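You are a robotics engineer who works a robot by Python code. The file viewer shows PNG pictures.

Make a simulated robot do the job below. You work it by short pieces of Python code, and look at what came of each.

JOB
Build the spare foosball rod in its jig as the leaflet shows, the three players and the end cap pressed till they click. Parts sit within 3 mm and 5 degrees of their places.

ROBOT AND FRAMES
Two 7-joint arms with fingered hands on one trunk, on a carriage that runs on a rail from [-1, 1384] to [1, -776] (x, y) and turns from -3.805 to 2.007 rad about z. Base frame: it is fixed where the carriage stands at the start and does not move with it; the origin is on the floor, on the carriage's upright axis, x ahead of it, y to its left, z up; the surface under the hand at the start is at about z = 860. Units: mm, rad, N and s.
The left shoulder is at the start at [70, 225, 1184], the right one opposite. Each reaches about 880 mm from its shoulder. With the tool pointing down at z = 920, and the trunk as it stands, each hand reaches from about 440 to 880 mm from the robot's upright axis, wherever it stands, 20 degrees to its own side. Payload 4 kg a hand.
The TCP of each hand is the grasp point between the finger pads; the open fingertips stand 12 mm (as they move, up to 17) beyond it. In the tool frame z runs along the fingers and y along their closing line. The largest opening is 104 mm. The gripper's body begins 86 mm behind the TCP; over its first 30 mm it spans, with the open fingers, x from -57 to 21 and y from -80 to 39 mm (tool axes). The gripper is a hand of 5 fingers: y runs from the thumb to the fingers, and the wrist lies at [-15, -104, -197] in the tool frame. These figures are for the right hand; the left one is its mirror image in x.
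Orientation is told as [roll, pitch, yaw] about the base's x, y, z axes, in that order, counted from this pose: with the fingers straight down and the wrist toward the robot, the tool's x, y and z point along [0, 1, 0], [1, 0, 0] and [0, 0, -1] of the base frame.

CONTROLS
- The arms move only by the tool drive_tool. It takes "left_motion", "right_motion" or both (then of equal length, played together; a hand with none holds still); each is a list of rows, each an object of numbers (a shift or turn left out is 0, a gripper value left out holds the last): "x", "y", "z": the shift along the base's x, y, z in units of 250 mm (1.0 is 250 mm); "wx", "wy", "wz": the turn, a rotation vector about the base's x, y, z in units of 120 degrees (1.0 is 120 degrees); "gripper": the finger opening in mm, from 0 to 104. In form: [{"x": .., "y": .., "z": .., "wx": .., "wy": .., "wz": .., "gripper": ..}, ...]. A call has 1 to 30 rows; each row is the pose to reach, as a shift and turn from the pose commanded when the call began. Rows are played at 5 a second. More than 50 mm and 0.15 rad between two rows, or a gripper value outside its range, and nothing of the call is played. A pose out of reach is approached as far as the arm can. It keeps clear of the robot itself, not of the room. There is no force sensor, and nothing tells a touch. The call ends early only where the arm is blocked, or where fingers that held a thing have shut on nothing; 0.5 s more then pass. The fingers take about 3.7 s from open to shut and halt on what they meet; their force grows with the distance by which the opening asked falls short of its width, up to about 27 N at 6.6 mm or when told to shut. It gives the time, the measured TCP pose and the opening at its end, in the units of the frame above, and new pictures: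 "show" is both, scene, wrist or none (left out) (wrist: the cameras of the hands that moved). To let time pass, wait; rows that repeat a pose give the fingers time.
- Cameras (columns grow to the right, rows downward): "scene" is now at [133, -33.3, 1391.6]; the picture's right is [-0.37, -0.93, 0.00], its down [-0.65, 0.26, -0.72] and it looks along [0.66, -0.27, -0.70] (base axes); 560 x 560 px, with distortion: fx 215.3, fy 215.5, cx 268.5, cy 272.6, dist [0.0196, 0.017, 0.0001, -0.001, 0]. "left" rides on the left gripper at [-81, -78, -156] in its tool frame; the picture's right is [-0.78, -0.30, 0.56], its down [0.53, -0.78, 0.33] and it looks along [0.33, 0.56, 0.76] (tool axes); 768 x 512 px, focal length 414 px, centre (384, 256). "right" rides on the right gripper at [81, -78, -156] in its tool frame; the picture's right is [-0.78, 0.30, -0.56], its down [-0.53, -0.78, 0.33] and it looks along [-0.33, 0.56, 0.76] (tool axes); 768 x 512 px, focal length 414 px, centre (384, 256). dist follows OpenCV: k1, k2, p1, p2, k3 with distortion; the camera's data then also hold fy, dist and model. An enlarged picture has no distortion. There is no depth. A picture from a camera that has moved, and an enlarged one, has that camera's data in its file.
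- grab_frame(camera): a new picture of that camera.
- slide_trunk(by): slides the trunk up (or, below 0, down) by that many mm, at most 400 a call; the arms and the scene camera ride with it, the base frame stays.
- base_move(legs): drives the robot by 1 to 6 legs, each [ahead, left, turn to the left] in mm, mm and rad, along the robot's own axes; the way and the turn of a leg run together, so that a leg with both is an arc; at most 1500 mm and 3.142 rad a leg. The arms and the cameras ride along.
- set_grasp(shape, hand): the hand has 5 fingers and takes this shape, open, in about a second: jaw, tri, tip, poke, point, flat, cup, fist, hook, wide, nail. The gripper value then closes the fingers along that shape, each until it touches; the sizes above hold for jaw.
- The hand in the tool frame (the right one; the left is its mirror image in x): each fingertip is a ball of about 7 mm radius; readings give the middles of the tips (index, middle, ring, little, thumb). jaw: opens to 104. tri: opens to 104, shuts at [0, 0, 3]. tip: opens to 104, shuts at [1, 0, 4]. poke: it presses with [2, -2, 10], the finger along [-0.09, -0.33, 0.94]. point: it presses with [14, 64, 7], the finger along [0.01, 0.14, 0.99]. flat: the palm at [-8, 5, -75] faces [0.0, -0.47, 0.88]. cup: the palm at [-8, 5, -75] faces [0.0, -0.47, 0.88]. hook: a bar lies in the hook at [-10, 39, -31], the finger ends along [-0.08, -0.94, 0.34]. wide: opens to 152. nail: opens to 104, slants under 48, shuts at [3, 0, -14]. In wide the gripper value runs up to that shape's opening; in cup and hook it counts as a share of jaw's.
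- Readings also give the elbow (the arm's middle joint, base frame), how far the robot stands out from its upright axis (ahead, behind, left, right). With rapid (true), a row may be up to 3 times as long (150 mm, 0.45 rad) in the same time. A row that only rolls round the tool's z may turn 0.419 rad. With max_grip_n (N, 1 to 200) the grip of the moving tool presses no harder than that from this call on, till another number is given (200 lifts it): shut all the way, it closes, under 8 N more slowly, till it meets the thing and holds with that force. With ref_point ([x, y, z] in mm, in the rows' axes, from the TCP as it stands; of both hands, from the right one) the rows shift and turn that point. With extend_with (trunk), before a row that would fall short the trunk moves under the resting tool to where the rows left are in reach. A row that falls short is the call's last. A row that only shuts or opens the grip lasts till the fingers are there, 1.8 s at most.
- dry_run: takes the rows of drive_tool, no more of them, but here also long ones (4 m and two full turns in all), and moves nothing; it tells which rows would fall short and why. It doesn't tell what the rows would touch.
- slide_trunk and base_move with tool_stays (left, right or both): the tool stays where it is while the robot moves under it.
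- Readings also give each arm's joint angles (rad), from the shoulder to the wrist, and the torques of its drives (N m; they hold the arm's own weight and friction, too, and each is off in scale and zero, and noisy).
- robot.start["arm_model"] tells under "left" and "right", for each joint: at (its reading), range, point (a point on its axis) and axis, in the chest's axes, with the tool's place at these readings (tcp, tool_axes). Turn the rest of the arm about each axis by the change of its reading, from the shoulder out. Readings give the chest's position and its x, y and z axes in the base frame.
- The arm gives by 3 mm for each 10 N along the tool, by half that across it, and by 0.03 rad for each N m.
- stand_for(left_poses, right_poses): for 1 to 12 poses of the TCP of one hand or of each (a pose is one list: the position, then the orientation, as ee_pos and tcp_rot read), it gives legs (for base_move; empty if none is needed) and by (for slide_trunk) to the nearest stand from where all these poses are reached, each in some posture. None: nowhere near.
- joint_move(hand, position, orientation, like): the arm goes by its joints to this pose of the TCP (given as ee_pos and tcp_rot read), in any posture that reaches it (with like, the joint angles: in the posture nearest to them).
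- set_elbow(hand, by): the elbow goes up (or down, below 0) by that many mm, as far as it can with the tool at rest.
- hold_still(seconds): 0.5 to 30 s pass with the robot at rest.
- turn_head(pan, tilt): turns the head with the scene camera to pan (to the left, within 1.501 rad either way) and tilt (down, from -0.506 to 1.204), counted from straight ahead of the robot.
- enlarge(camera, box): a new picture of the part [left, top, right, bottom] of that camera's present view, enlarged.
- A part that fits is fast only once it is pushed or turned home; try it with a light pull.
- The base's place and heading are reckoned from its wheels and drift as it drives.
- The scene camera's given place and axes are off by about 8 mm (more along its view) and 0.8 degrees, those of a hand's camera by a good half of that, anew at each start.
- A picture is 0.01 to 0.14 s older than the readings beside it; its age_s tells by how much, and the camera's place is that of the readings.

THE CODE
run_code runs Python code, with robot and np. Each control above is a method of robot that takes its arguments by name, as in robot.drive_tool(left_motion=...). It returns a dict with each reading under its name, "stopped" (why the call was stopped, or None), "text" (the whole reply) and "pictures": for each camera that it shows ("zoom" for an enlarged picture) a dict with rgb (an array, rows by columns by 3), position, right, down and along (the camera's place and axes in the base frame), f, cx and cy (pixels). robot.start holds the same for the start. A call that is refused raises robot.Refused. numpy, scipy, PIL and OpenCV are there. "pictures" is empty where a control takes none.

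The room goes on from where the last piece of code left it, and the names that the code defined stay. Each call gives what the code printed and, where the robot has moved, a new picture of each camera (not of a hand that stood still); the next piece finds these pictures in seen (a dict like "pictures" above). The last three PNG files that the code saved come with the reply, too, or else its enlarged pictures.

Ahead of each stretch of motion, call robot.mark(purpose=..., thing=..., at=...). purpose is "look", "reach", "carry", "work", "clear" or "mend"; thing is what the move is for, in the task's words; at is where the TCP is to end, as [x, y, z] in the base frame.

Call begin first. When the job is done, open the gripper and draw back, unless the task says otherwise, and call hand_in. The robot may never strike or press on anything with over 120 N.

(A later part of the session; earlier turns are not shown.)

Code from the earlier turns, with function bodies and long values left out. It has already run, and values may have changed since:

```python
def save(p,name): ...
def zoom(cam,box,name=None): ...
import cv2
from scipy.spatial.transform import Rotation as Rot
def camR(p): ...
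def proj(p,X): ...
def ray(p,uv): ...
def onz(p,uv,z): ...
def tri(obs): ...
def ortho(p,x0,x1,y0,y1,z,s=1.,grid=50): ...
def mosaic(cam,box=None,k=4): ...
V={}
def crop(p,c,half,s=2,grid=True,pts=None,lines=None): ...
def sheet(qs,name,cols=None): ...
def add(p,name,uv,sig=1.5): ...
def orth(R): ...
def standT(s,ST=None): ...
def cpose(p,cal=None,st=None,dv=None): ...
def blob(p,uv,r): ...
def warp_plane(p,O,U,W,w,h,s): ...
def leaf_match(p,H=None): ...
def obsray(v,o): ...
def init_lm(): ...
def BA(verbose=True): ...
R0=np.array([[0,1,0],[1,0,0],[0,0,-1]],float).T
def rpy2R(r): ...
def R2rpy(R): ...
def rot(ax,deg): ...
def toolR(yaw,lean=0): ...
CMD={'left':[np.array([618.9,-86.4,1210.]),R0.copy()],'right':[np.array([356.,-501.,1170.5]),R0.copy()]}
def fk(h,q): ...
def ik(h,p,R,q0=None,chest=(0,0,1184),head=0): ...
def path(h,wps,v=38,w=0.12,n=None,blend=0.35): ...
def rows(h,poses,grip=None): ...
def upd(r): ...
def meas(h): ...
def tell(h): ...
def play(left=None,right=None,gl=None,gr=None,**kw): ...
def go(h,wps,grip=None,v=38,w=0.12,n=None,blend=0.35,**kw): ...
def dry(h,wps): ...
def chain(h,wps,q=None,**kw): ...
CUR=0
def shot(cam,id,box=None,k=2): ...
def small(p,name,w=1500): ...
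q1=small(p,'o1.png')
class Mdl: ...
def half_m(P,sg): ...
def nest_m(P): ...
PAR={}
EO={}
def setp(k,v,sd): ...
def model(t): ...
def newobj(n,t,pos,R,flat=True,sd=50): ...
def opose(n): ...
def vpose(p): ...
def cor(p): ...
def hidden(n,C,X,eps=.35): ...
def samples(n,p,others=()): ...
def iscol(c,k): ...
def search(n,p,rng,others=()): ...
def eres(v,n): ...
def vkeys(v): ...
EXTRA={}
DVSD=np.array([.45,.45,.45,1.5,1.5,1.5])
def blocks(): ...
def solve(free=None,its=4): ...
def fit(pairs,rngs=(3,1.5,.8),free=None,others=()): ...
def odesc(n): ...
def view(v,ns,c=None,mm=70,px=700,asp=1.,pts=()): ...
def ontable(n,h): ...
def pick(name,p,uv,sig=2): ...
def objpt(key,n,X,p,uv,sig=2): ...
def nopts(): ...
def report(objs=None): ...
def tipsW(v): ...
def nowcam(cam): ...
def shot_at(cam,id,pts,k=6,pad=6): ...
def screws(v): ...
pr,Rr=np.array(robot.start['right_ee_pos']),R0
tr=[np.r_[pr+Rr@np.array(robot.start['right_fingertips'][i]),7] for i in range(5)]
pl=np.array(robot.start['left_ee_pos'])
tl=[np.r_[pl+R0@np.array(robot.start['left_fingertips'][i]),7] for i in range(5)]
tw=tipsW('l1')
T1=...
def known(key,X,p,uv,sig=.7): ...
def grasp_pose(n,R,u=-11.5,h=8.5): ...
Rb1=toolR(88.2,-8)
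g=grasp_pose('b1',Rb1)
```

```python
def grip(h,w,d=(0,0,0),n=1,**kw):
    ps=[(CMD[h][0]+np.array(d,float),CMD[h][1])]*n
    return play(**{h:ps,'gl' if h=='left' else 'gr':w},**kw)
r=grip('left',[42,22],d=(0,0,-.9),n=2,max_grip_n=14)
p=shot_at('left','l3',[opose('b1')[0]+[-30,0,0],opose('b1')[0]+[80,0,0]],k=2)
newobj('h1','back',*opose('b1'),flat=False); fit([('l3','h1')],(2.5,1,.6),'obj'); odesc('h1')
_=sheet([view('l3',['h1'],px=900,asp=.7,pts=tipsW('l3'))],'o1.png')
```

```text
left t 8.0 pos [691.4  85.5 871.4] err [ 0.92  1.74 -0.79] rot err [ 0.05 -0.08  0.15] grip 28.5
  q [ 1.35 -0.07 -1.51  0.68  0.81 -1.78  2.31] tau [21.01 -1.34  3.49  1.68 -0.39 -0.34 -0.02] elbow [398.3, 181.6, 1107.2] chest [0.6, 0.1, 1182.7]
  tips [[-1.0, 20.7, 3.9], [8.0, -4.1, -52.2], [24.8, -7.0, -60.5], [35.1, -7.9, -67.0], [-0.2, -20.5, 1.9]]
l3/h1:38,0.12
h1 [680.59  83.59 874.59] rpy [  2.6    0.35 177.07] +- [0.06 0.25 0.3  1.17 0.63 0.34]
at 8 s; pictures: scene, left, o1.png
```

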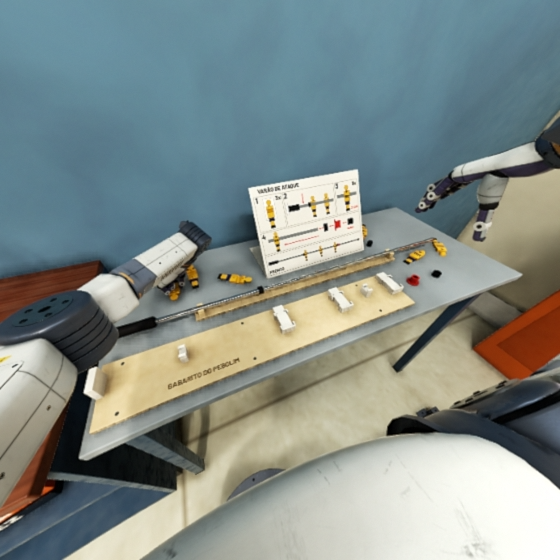

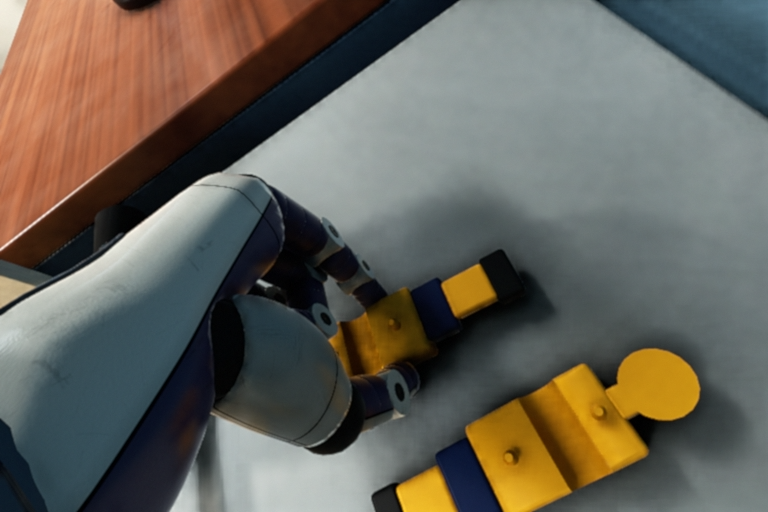

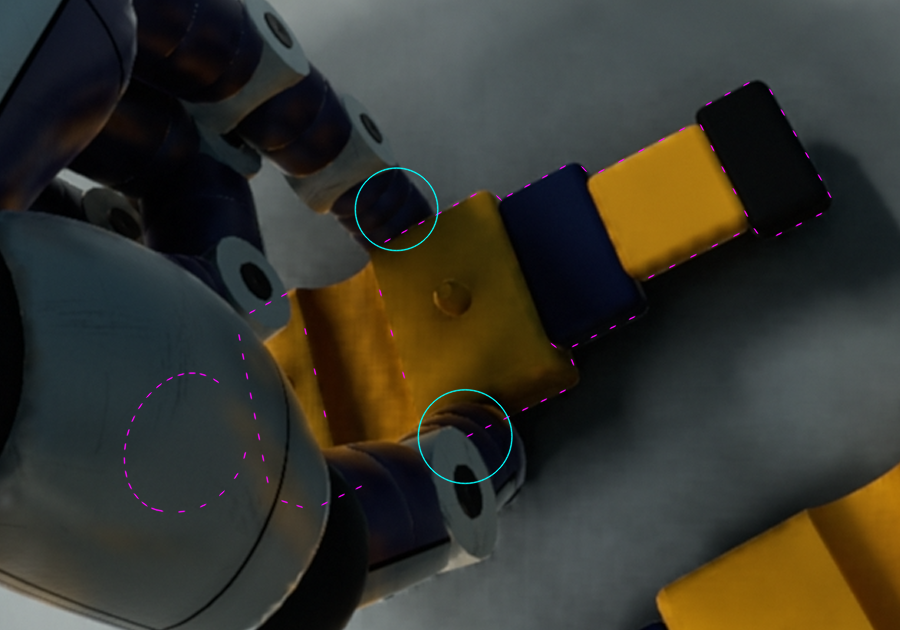

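```python
def carry_pose(h,now,tgt):
    D=tgt[1]@now[1].T; return np.array(tgt[0])+D@(CMD[h][0]-now[0]),D@CMD[h][1]
def seat(n,dz=0):
    t,R=opose(n); return t+[0,0,PAR['sh','half'][3]+dz],R
pt,Rt=carry_pose('left',(np.array([680.3,83.3,873.2]),rot('z',177.2)),seat('n1',13)); print(pt,np.degrees(R2rpy(Rt)))
c=CMD['left'][0]
wps=[(c+[-3,0,60],CMD['left'][1]),((570,-40,975),toolR(0,-8)),(pt+[0,0,40],Rt),(pt,Rt)]
ps=path('left',wps,w=.135); print(len(ps)); dry('left',wps)
robot.mark(purpose='carry',thing='back half of the first player',at=(pt-[0,0,13]).tolist())
r=play(left=ps)
def look_held(h,tag,typ,guess,refs,ext=((-80,-25,0),(50,25,0),(-80,25,0),(50,-25,0)),cams=None,rngs=(3,1.5,.8,.6),k=3):
    t,R=guess; pts=[t+R@np.array(e,float) for e in ext]; vs=[]
    for cam in cams or (h,'scene'):
        v=cam[0]+tag; shot_at(cam,v,pts+[opose(n)[0]+d for n in refs for d in([-40,-25,-15],[45,25,-15],[-40,25,-15],[45,-25,-15])],k=k if cam==h else 6); setp(('dv',v),np.zeros(6),DVSD); vs.append(v)
    newobj('h'+tag,typ,t,R,flat=False); return vs
vs=look_held('left','4','back',seat('n1',13),['n1'],cams=('left','scene','right'))
_=sheet([view(v,['h4','n1'],px=750,asp=.8) for v in vs[:2]],'o1.png')
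```

```text
[ 424.86 -195.73  914.6 ] [ -8.    -0.   -89.02]
28
every row is in reach
left fingertips at the last pose, as now bent (base frame): [[424.0, -216.0, 910.0], [440.0, -191.0, 965.0], [458.0, -188.0, 970.0], [469.0, -187.0, 976.0], [424.0, -175.0, 912.0]]
left t 14.1 pos [ 423.8 -197.3  914. ] err [-1.06 -1.57 -0.6 ] rot err [-0.12  0.08  0.1 ] grip 26.8
  q [ 1.36  0.06 -1.55  1.5   1.59 -0.94 -0.14] tau [16.81 -0.6   8.88  2.46  0.13  0.49  0.05] elbow [401.0, 222.7, 1114.1] chest [-0.3, -0.1, 1183.9]
  tips [[-0.4, 19.9, 4.4], [8.7, -2.6, -57.8], [24.7, -4.6, -65.6], [37.2, -5.2, -69.9], [0.0, -21.9, 3.0]]
at 14 s; pictures: scene, left, o1.png
```

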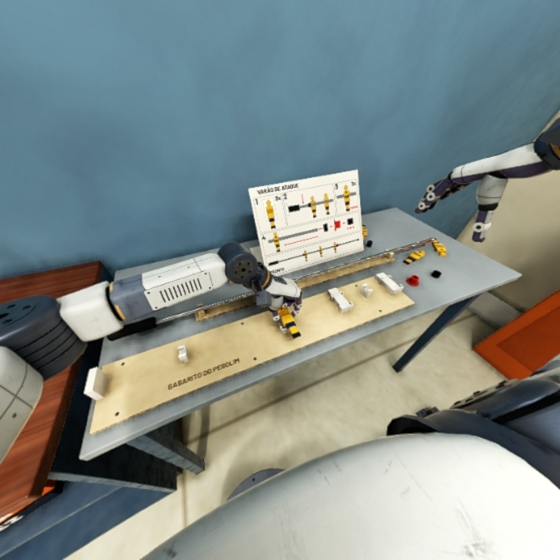

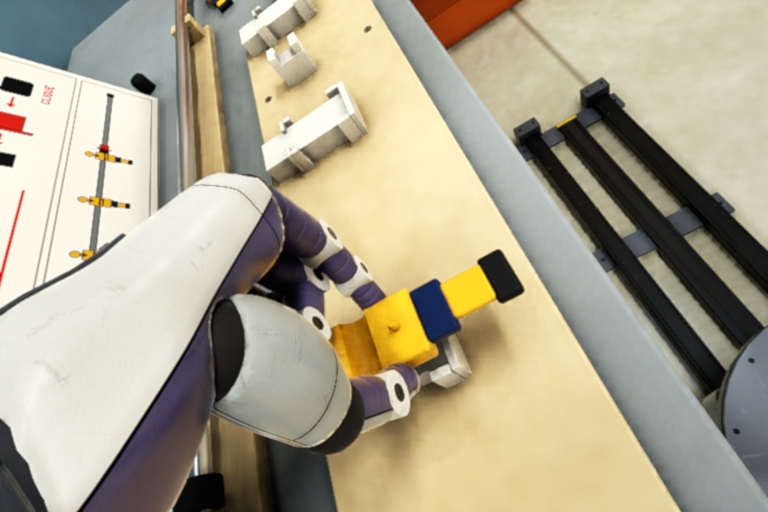

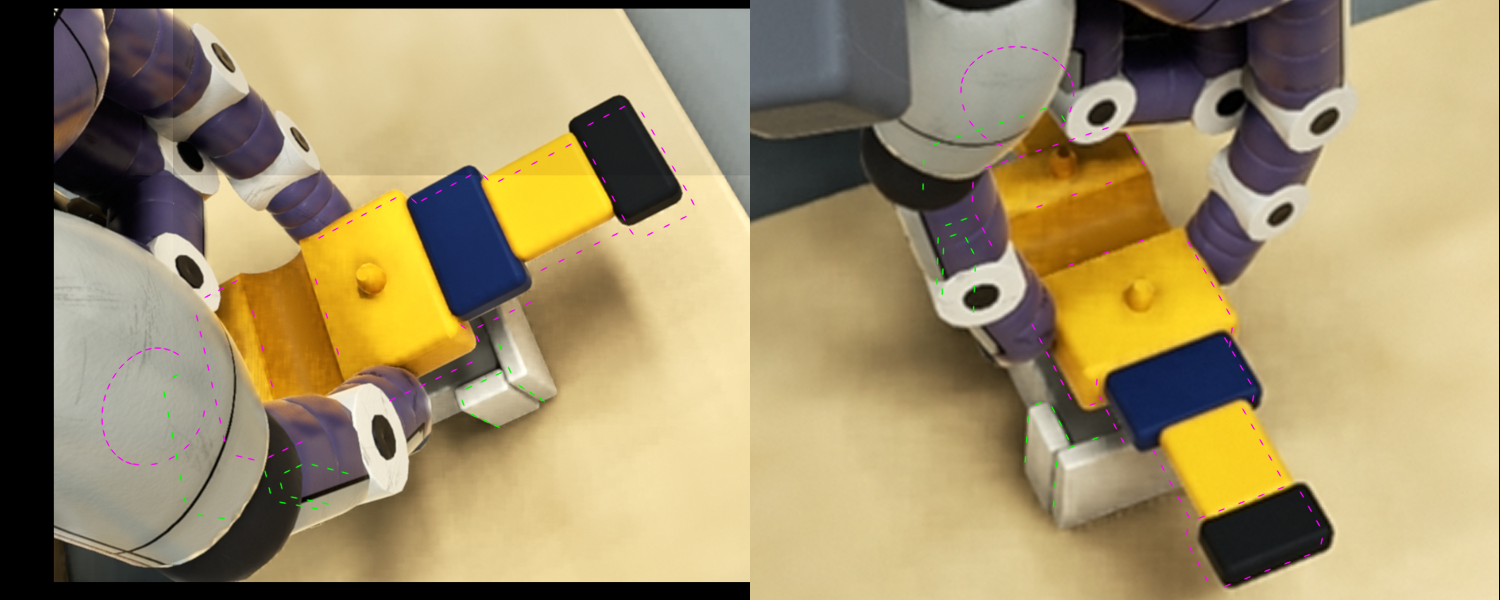

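```python
shot('left','l4',[150,0,534,504],k=2); shot_at('scene','s4',[(480,-70,870),(345,-70,870),(345,-420,900),(480,-420,900)]); screws('l4'); screws('s4')
for k in [k for k in EO if k[1]=='h1']: del EO[k]
fit([('l4','h4'),('s4','h4')],(3,1.5),'obj')
fit([('l4','h4'),('s4','h4'),('l4','n1'),('s4','n1'),('l4','n2'),('l4','n3'),('s4','n2')],(2,1,.6),others=['h4']); report(['n1','n2','n3','h4']); print(PAR['dv','l4'],PAR['dv','s4'])
_=sheet([view(v,['h4','n1'],px=750,asp=.8) for v in ('l4','s4')]+[view('l4',['n2'],px=750,asp=.8),view('r4',['h4','n1'],px=750,asp=.8)],'o1.png',2)
```

```text
l4 sc3f off mm [-1.19  0.03] [1.14 1.05]
l4 sc3n off mm [-1.27  0.09] [1.14 1.04]
s4 sc2f off mm [-0.04  0.2 ] [1.06 1.02]
s4 sc2n off mm [-0.05  0.2 ] [1.04 1.04]
s4 sc3f off mm [-0.02  0.14] [1.07 1.05]
l4/h4:56,0.61 s4/h4:65,1.40
l4/h4:52,0.41 s4/h4:66,0.27 l4/n1:10,0.45 s4/n1:21,0.64 l4/n2:61,0.21 l4/n3:40,0.41 s4/n2:63,0.13
('cal', 'scene') [ -3.81   0.4  -11.14  14.05  -2.19  -1.02] +- [0.93 0.75 0.62 1.31 1.58 1.33]
('cal', 'left') [ 0.78 -0.8   3.08 -1.77  7.24  4.04] +- [0.41 0.43 0.49 1.39 1.3  1.49]
('cal', 'right') [-3.12 -4.89  4.75 -0.21 10.24  1.99] +- [0.78 0.73 0.86 2.02 1.72 1.76]
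('st', 0) [-0.  0.  0.] +- [0. 0. 0.]
('z', 'board') [872.37] +- [0.65]
('z', 'table') [860.63] +- [0.64]
('sh', 'half') [-29.95  20.01  16.    12.27 -44.5   12.63   5.9  -63.48   8.87   4.18 -74.69  10.7    6.3   34.06  11.06   7.18   1.76] +- 
('sh', 'nest') [-34.93 -30.96  19.88  16.69  21.   -20.2   14.16  21.02  23.7    9.64  45.85  14.88   4.3   17.79] +- 
n1 [ 435.47 -195.1   890.16] rpy [ 0.   -0.    0.15] +- [0.36 0.35 0.61 0.   0.   0.15]
n2 [ 435.61 -385.19  890.15] rpy [-0.    0.    0.16] +- [0.55 0.47 0.61 0.   0.   0.1 ]
n3 [ 435.77 -575.28  890.17] rpy [-0.   -0.    0.15] +- [0.8  0.65 0.62 0.   0.   0.12]
h4 [ 435.26 -196.21  914.96] rpy [2.11 0.06 1.13] +- [0.34 0.39 0.62 0.69 0.25 0.17]
[ 0.21  0.02 -0.08 -0.55  0.71  0.27] [ 0.05 -0.07  0.12  0.06  0.06  0.26]
at 14 s; pictures: o1.png
```

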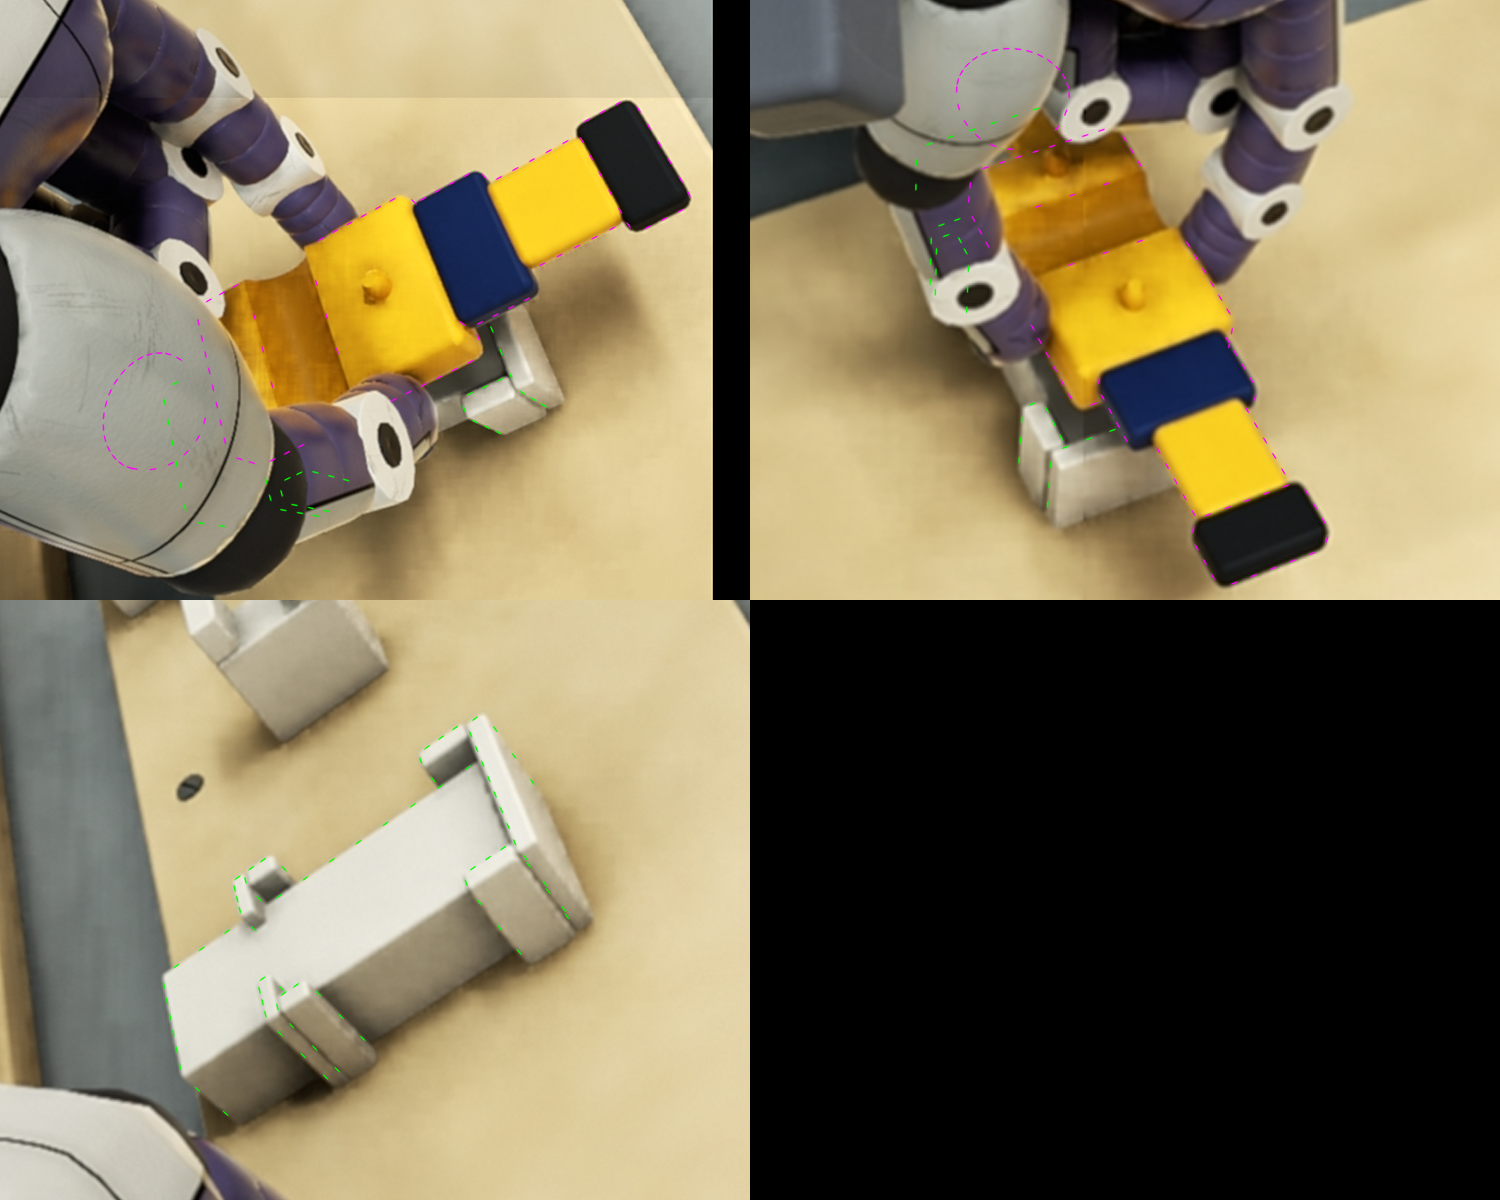

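```python
def soft(n,k=.7):
    t,R=opose(n); e=Rot.from_matrix(R).as_euler('xyz'); e[0]*=k; return t,Rot.from_euler('xyz',e).as_matrix()
now=soft('h4')
ps=[carry_pose('left',now,seat('n1',dz)) for dz in (9,6,3.5,1.5,-.3)]
r=play(left=ps)
def check(h,tag,typ,guess,nest,more=(),rg=(3,1.5),full=False):
    n='h'+tag; vh,vs=h[0]+tag,'s'+tag; y=opose(nest)[0][1]
    shot(h,vh,[192,0,576,504],k=2); shot_at('scene',vs,[(480,y+125,870),(345,y+125,870),(345,y-125,900),(480,y-125,900)]); screws(vh); screws(vs)
    for v in(vh,vs): setp(('dv',v),np.zeros(6),DVSD)
    newobj(n,typ,*guess,flat=False)
    ref=[(v,m) for v in(vh,vs) for m in (nest,)+tuple(more)]
    oth=[n]+[m for m in more if m[0]!='n']
    fit(ref,(2.5,1.2),[('dv',vh),('dv',vs)],others=oth)
    fit([(vh,n),(vs,n)],rg,'obj',others=oth)
    fit([(vh,n),(vs,n)]+ref,(1,.6),others=oth)
    odesc(nest); odesc(n); print('dv',PAR['dv',vh],PAR['dv',vs]); print('rel to nest',opose(n)[0]-opose(nest)[0])
    return sheet([view(v,oth+[nest],px=750,asp=.8) for v in (vh,vs)],'o1.png')
_=check('left','5','back',seat('n1'),'n1',['n2'])
```

```text
left t 15.4 pos [ 424.7 -195.   902.2] err [-0.38 -0.55  0.45] rot err [ 0.16 -0.03  0.1 ] grip 26.8
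  q [ 1.33  0.07 -1.55  1.49  1.59 -0.92 -0.19] tau [15.43 -0.87  6.52  1.57 -0.13  0.23 -0.22] elbow [402.3, 226.9, 1101.9] chest [-0.6, 0.3, 1183.9]
  tips [[-0.4, 19.9, 4.4], [8.7, -2.6, -57.8], [24.6, -3.6, -65.1], [37.2, -5.2, -69.9], [1.1, -22.0, 2.9]]
l5 sc3f off mm [-0.26  0.38] [1.13 1.04]
s5 sc2f off mm [-0.05  0.16] [1.05 1.04]
s5 sc2n off mm [-0.03  0.17] [1.04 1.02]
l5/n1:12,0.62 l5/n2:63,0.20 s5/n1:19,0.30 s5/n2:45,0.16
l5/h5:57,0.44 s5/h5:66,0.36
l5/h5:53,0.33 s5/h5:66,0.31 l5/n1:10,0.47 l5/n2:64,0.21 s5/n1:17,0.27 s5/n2:46,0.16
n1 [ 435.58 -194.96  890.09] rpy [ 0.   -0.    0.24] +- [0.32 0.33 0.6  0.   0.   0.13]
h5 [ 435.67 -194.73  905.02] rpy [ 0.63 -4.23 -0.48] +- [0.32 0.37 0.63 0.79 0.3  0.18]
dv [ 0.09 -0.33  0.29  0.01  0.08 -0.49] [ 0.04 -0.02  0.14  0.02 -0.07  0.26]
rel to nest [ 0.09  0.24 14.93]
at 15 s; pictures: scene, left, o1.png
```

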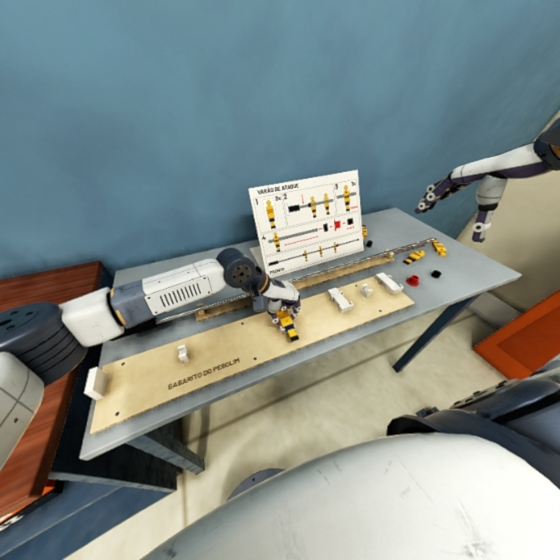

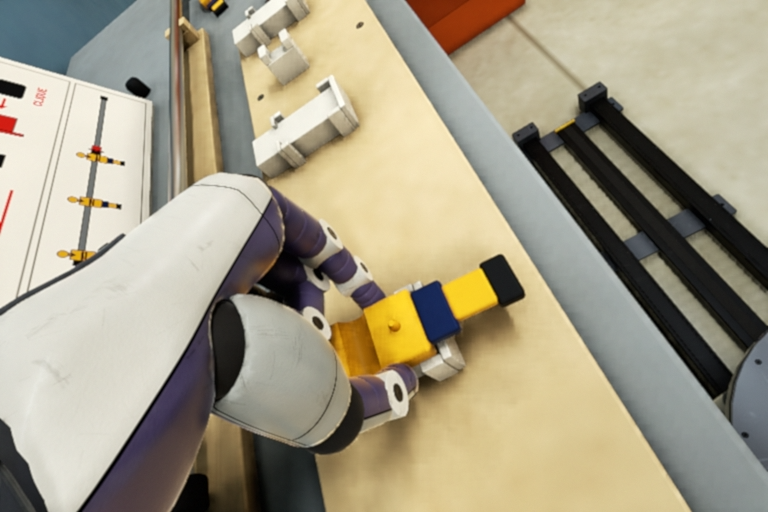

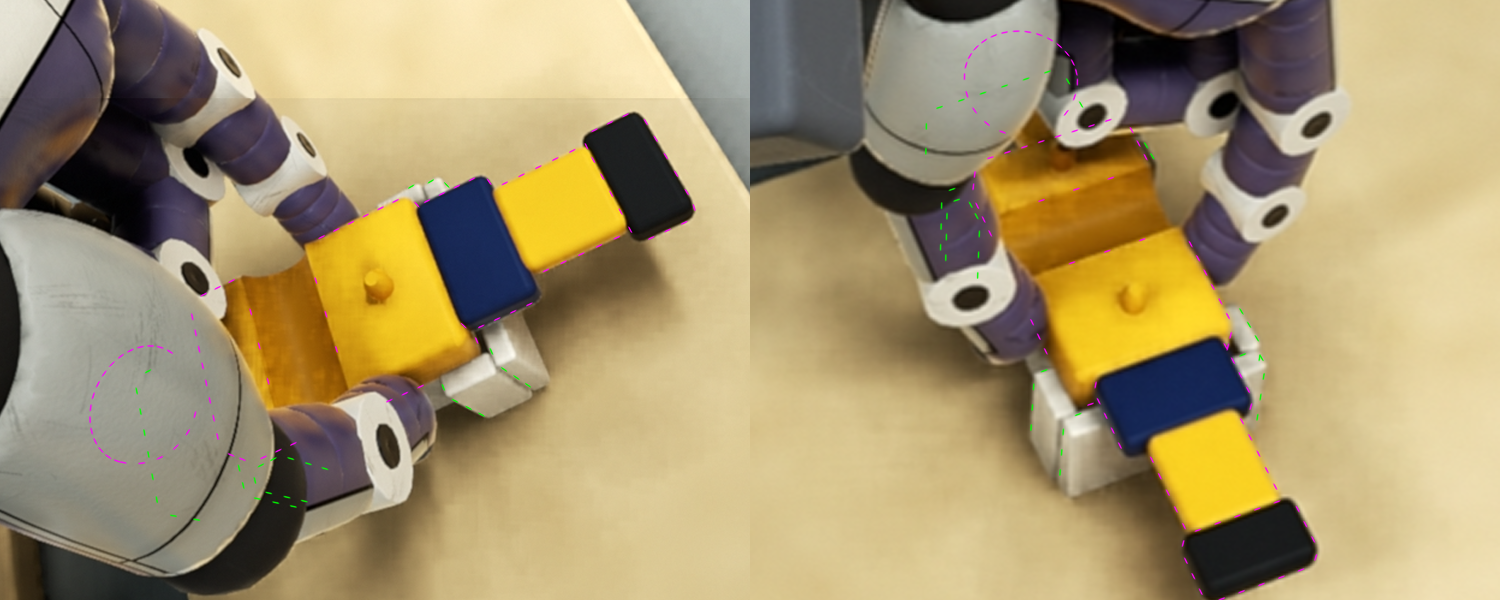

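```python
now=opose('h5'); t,R=seat('n1')
ps=[carry_pose('left',now,(now[0]+[-1.1,0,0],now[1])),carry_pose('left',now,(now[0]+[-1.2,0,-.2],now[1])),carry_pose('left',now,(t+[-.7,0,1.3],R@rot('y',-2))),carry_pose('left',now,(t+[-.2,0,0],R))]
r=play(left=ps)
_=check('left','6','back',seat('n1'),'n1',['n2'])
```

```text
left t 16.5 pos [ 424.9 -194.9  901.1] err [ 0.33 -0.05  1.18] rot err [ 0.18 -0.14 -0.2 ] grip 26.6
  q [ 1.3   0.07 -1.52  1.45  1.66 -0.94 -0.23] tau [15.84 -1.1   6.67  1.88  0.09  0.06 -0.2 ] elbow [398.4, 229.3, 1094.0] chest [-0.6, 0.1, 1183.9]
  tips [[-0.4, 19.9, 4.4], [8.7, -2.6, -57.8], [24.6, -3.6, -65.1], [37.2, -5.2, -69.9], [0.9, -21.0, 3.0]]
l6 sc3f off mm [ 1.33 -0.31] [1.14 1.05]
l6 sc3n off mm [ 1.07 -0.07] [1.15 1.04]
s6 sc2f off mm [0.03 0.13] [1.04 1.02]
s6 sc2n off mm [0.02 0.16] [1.03 1.02]
l6/n1:10,0.79 l6/n2:65,0.24 s6/n1:16,0.30 s6/n2:49,0.18
l6/h6:57,0.48 s6/h6:72,0.36
l6/h6:53,0.44 s6/h6:71,0.24 l6/n1:8,0.41 l6/n2:65,0.21 s6/n1:14,0.30 s6/n2:48,0.16
n1 [ 435.5  -195.02  890.12] rpy [ 0.   -0.    0.21] +- [0.31 0.32 0.58 0.   0.   0.13]
h6 [ 435.47 -195.15  902.67] rpy [ 1.07  0.2  -1.08] +- [0.31 0.35 0.6  0.67 0.23 0.16]
dv [-0.38  0.37 -0.57 -0.11 -1.06 -0.25] [ 0.08  0.01  0.17  0.07 -0.19  0.09]
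rel to nest [-0.02 -0.13 12.56]
at 16 s; pictures: scene, left, o1.png
```

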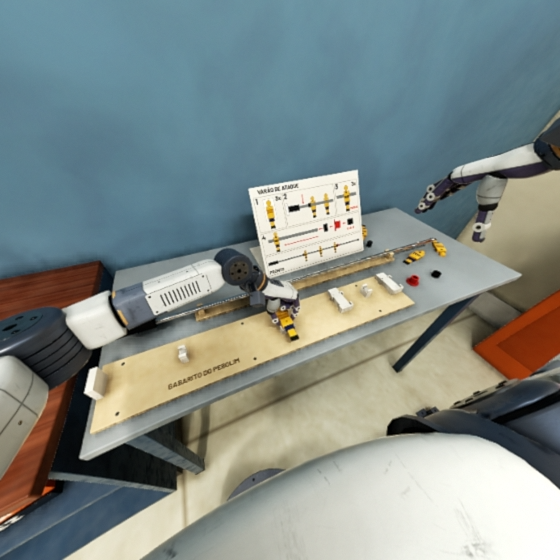

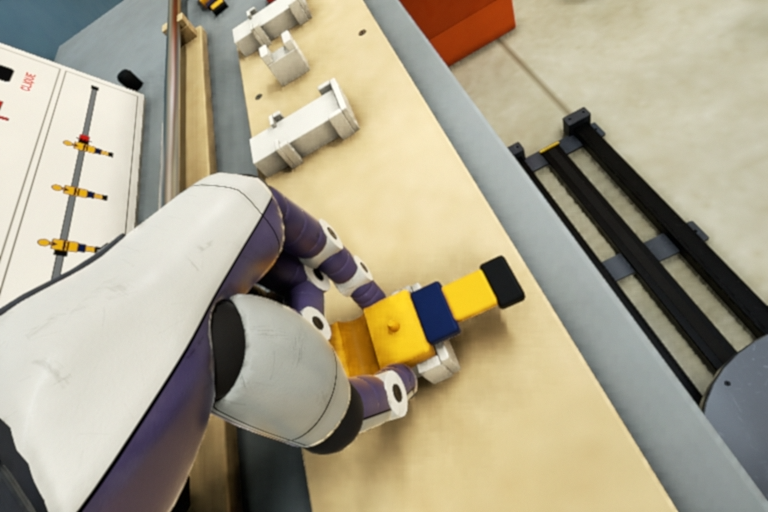

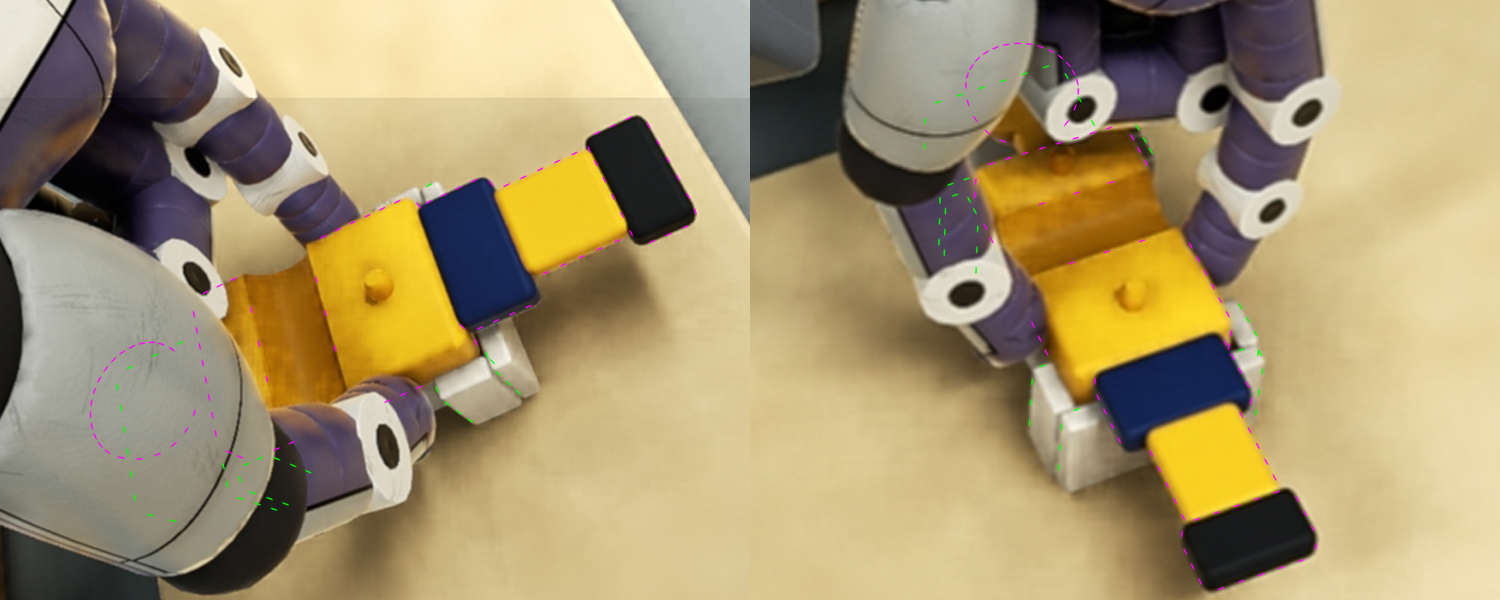

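```python
print('lamp base if at z 750/860',onz(cor(q1),(420,40),750),onz(cor(q1),(420,40),860))
WAITL=np.array([480,120,1010.])
robot.mark(purpose='clear',thing='back half of the first player',at=WAITL.tolist())
r=grip('left',44)
c=CMD['left']
r=go('left',[(c[0]+[0,0,50],c[1]),(WAITL,toolR(0))],w=.135)
shot_at('scene','s7',[(780,130,880),(620,-170,860),(345,270,860),(560,270,920),(345,-240,880)]); screws('s7')
newobj('B1','back',*seat('n1'),flat=False); fit([('s7','B1')],(2,1),'obj'); fit([('s7','n1'),('s7','b2'),('s7','b3'),('s7','B1')],(1,.6),others=['B1']); odesc('B1'); odesc('n1')
_=sheet([view('s7',['B1','n1'],px=750),view('s7',[],(500,170,900),170,px=750)],'o1.png')
```

```text
lamp base if at z 750/860 [517.58 993.59 750.  ] [591.01 682.05 860.  ]
left t 18.0 pos [ 424.2 -194.   899.5] err [-0.37  0.85 -0.42] rot err [ 0.12 -0.08 -0.26] grip 44.0
  q [ 1.3   0.07 -1.52  1.45  1.65 -0.94 -0.24] tau [17.51 -1.66  8.67  2.58  0.25  0.4  -0.04] elbow [398.7, 227.4, 1094.5] chest [-0.2, 0.2, 1183.9]
  tips [[-0.2, 28.8, 5.3], [8.3, -3.9, -46.6], [25.4, -7.0, -54.4], [37.3, -9.8, -63.1], [-0.1, -30.7, 2.8]]
left t 21.4 pos [ 480.8  119.4 1008.6] err [ 0.8 -0.6 -1.4] rot err [ 0.   -0.11  0.06] grip 44.0
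  q [ 1.64  0.79 -1.56  2.25  1.   -1.52  1.49] tau [13.68 -0.21  7.07  0.53 -0.51 -0.07  0.03] elbow [323.0, 451.3, 1197.8] chest [0.9, -0.5, 1181.8]
  tips [[-0.2, 28.8, 5.3], [8.3, -3.9, -46.6], [25.4, -7.0, -54.4], [36.7, -8.7, -62.2], [-0.1, -30.7, 2.8]]
s7 sc1f off mm [-0.03 -0.02] [1.1  1.05]
s7 sc1n off mm [ 0.02 -0.14] [1.08 1.05]
s7 sc2f off mm [-0.05  0.18] [1.05 1.05]
s7 sc2n off mm [-0.08  0.09] [1.04 1.05]
s7/B1:96,0.15
s7/n1:34,0.25 s7/b2:79,0.24 s7/b3:88,0.28 s7/B1:96,0.16
B1 [ 436.26 -195.23  901.53] rpy [ 0.07 -0.44 -0.4 ] +- [1.02 0.64 1.7  0.85 0.39 0.17]
n1 [ 435.5  -195.02  890.13] rpy [ 0.   -0.    0.19] +- [0.31 0.32 0.58 0.   0.   0.12]
at 21 s; pictures: scene, left, o1.png
```

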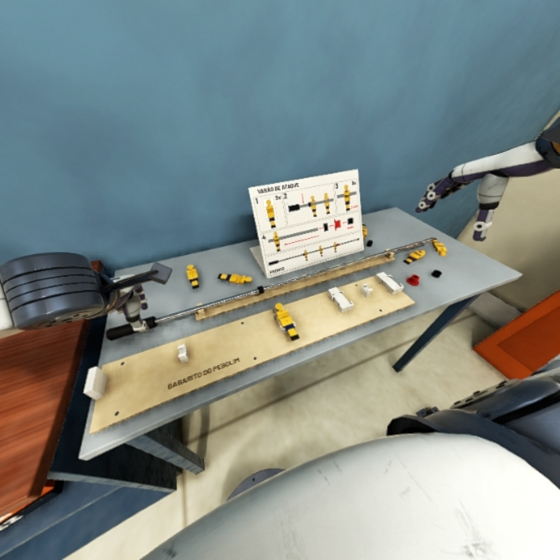

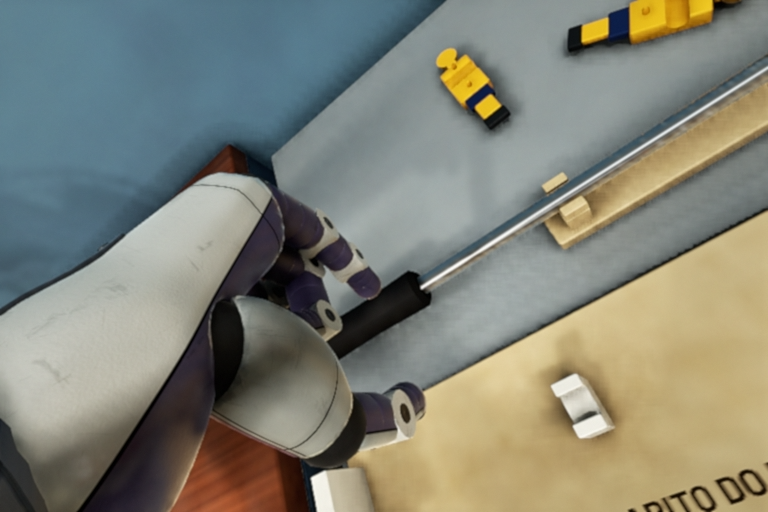

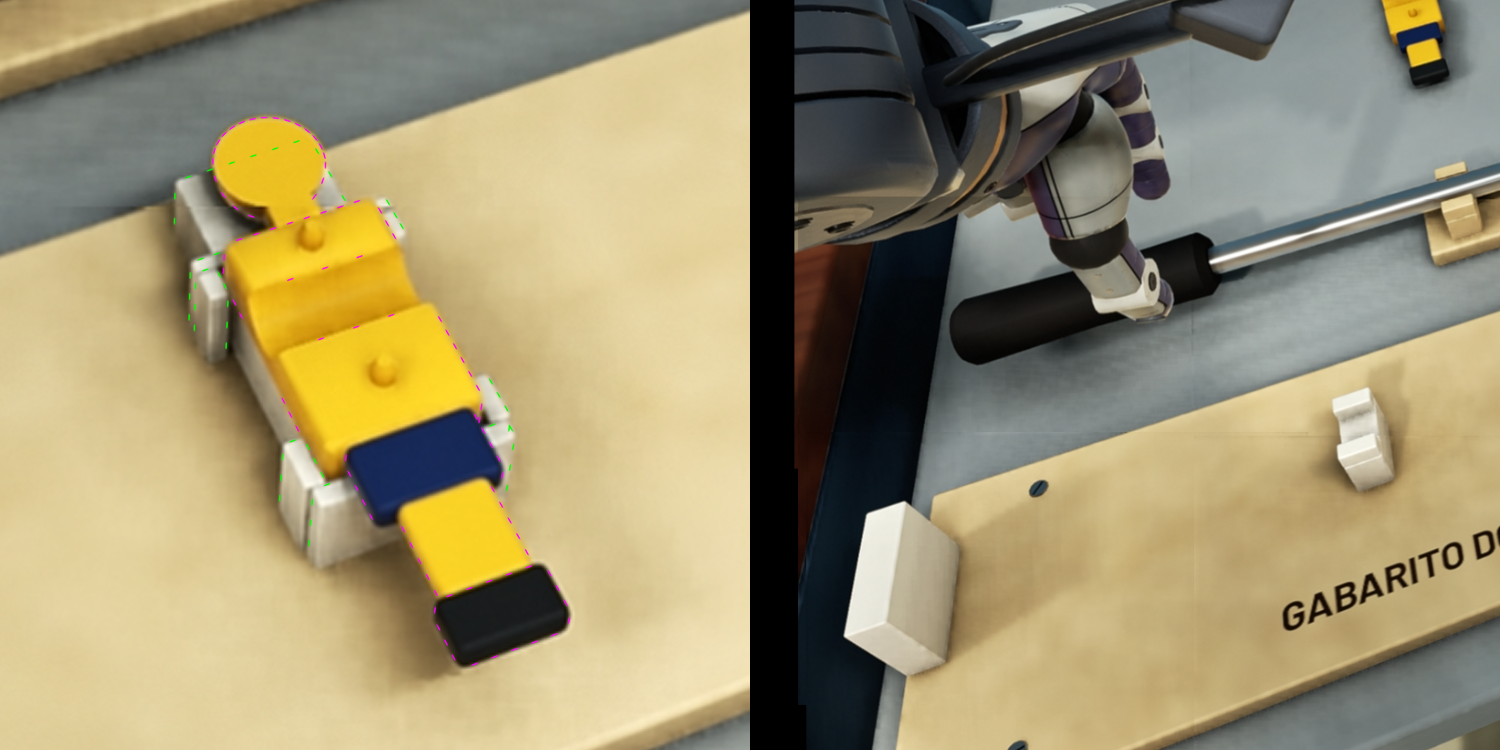

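```python
shot('left','l7',[290,0,768,512],k=3); setp(('dv','l7'),np.zeros(6),DVSD); fit([('l7','b2'),('l7','b3')],(2.5,1,.6))
EXTRA['z','B1']=([('ob','B1'),('ob','n1'),('sh','half')],lambda:np.r_[(PAR['ob','B1'][2]-PAR['ob','n1'][2]-PAR['sh','half'][3])/.1,PAR['ob','B1'][3:5]/.2]); solve(); report(['b2','b3','B1','n1'])
Rb2=toolR(92.3,-25); g2=grasp_pose('b2',Rb2); Rb3=toolR(-31.8,-12); g3=grasp_pose('b3',Rb3); print(g2,g3)
robot.mark(purpose='reach',thing='back half of the second player',at=g2.tolist())
upd(robot.set_grasp(shape='tip',hand='right'))
W=[((500,-290,1050),toolR(45,-12)),(g2+[-8,-5,60],Rb2),(g2,Rb2),(g2+[0,0,70],Rb2),((500,-200,975),toolR(91,-25)),((424,-385,950),toolR(90,-25)),((424,-385,902),toolR(90,-25)),((424,-385,960),toolR(90,-25)),((520,-200,990),toolR(20,-18)),(g3+[0,0,60],Rb3),(g3,Rb3),(g3+[0,0,70],Rb3),((500,-250,980),toolR(20,-12)),((424,-575,950),toolR(90,-12)),((424,-575,902),toolR(90,-12))]
dry('right',W)
```

```text
l7/b2:93,0.28 l7/b3:60,0.21
('cal', 'scene') [ -3.4    0.39 -11.35  13.96  -2.79  -0.78] +- [0.69 0.66 0.53 1.06 1.19 1.02]
('cal', 'left') [ 0.75 -1.03  3.1  -2.29  7.68  3.49] +- [0.33 0.34 0.42 1.01 0.94 1.13]
('cal', 'right') [-2.93 -4.48  4.82  0.28  9.94  2.05] +- [0.73 0.69 0.75 1.86 1.69 1.66]
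('st', 0) [-0.  0.  0.] +- [0. 0. 0.]
('z', 'board') [872.16] +- [0.59]
('z', 'table') [860.59] +- [0.59]
('sh', 'half') [-29.97  20.02  16.    12.22 -44.59  12.65   5.95 -63.58   8.87   4.17 -74.75  10.7    6.23  34.09  11.07   7.17   1.77] +- 
('sh', 'nest') [-34.88 -30.97  19.86  16.74  21.01 -20.22  14.16  21.02  23.71   9.62  45.9   14.89   4.35  17.81] +- 
b2 [739.62  20.65 872.81] rpy [ 0.   -0.    2.38] +- [0.32 0.3  0.58 0.   0.   0.07]
b3 [ 652.9  -125.94  872.79] rpy [  -0.    -0.  -121.8] +- [0.3  0.23 0.58 0.   0.   0.08]
B1 [ 435.7  -195.08  902.18] rpy [ 0.   -0.13 -0.47] +- [0.32 0.28 0.57 0.19 0.14 0.11]
n1 [ 435.43 -195.15  889.96] rpy [ 0.   -0.    0.22] +- [0.29 0.27 0.56 0.   0.   0.11]
[726.7   20.12 872.17] [ 659.33 -115.57  872.42]
every row is in reach
right fingertips at the last pose, as now bent (base frame): [[423.0, -517.0, 899.0], [423.0, -579.0, 949.0], [437.0, -582.0, 959.0], [448.0, -584.0, 965.0], [424.0, -634.0, 900.0]]
at 22 s; pictures: scene, 169_zoom.png, 170_zoom.png, 171_zoom.png
```

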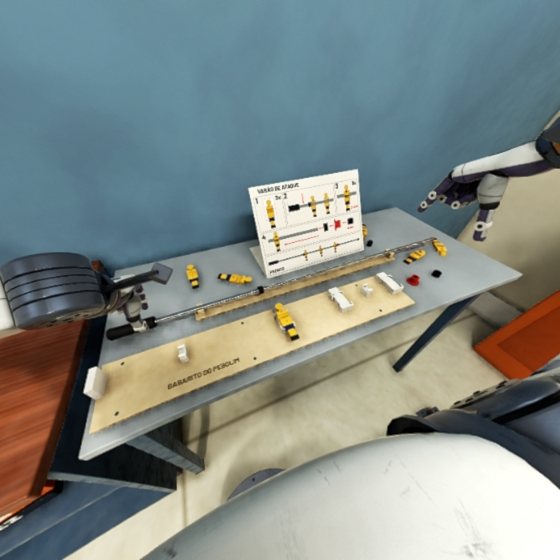

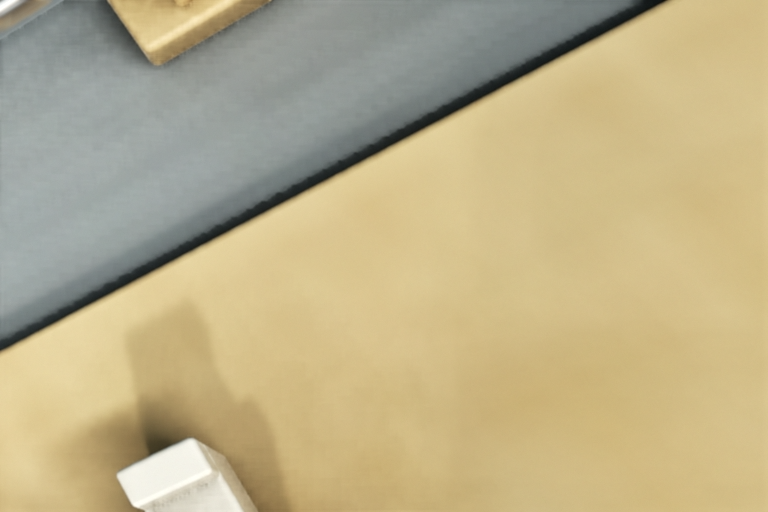

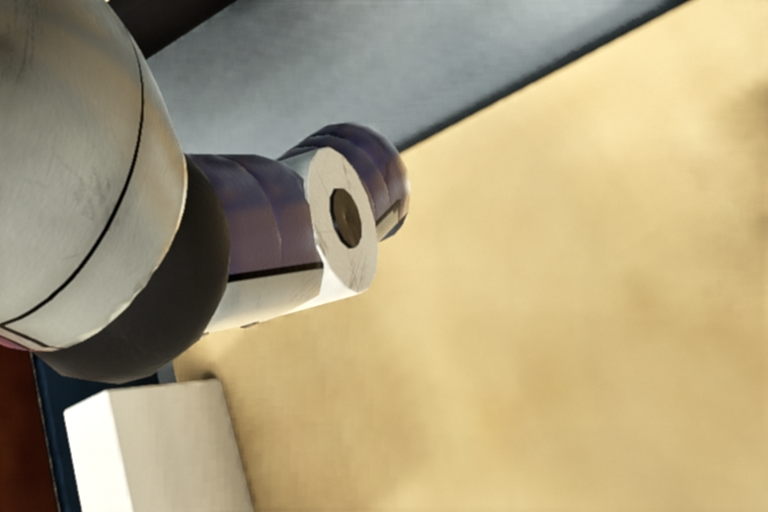

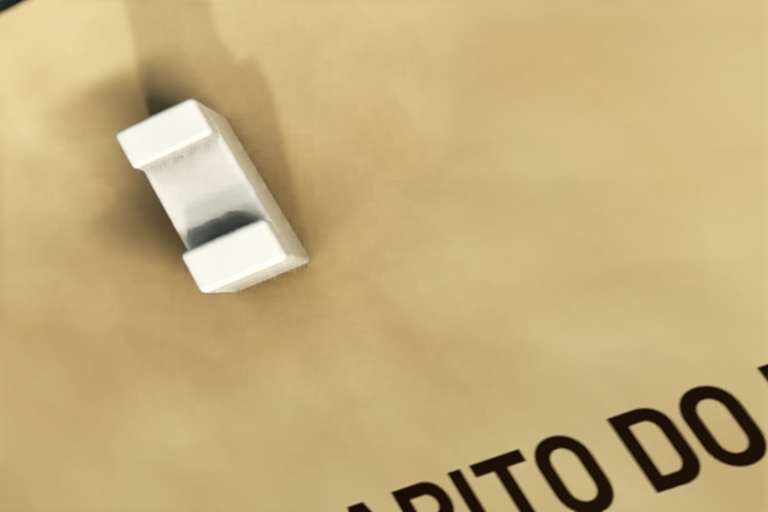

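```python
r=go('right',[((500,-290,1050),toolR(45,-12)),(g2+[-15,-12,85],Rb2),(g2+[0,0,35],Rb2)],grip=46,v=42)
p=shot('right','r8',[150,130,640,504],k=2); setp(('dv','r8'),np.zeros(6),DVSD)
_=sheet([view('r8',['b2'],px=1000,asp=.7,mm=85,pts=tipsW('r8'))],'o1.png')
```

```text
right t 27.2 pos [724.3  20.1 907.3] err [-2.4  -0.02  0.13] rot err [0.16 0.2  0.06] grip 46.0
  q [ 1.12  0.09 -0.82  0.89  1.19 -1.11 -1.28] tau [14.73 -0.28  5.48  7.57  0.11  0.63 -0.07] elbow [383.3, -241.2, 1047.3] chest [-0.1, 0.7, 1183.6]
  tips [[-0.4, 29.2, 4.1], [-9.7, -5.3, -47.5], [-25.4, -6.4, -55.0], [-36.0, -7.7, -61.6], [-0.3, -31.4, 3.2]]
at 27 s; pictures: scene, right, o1.png
```

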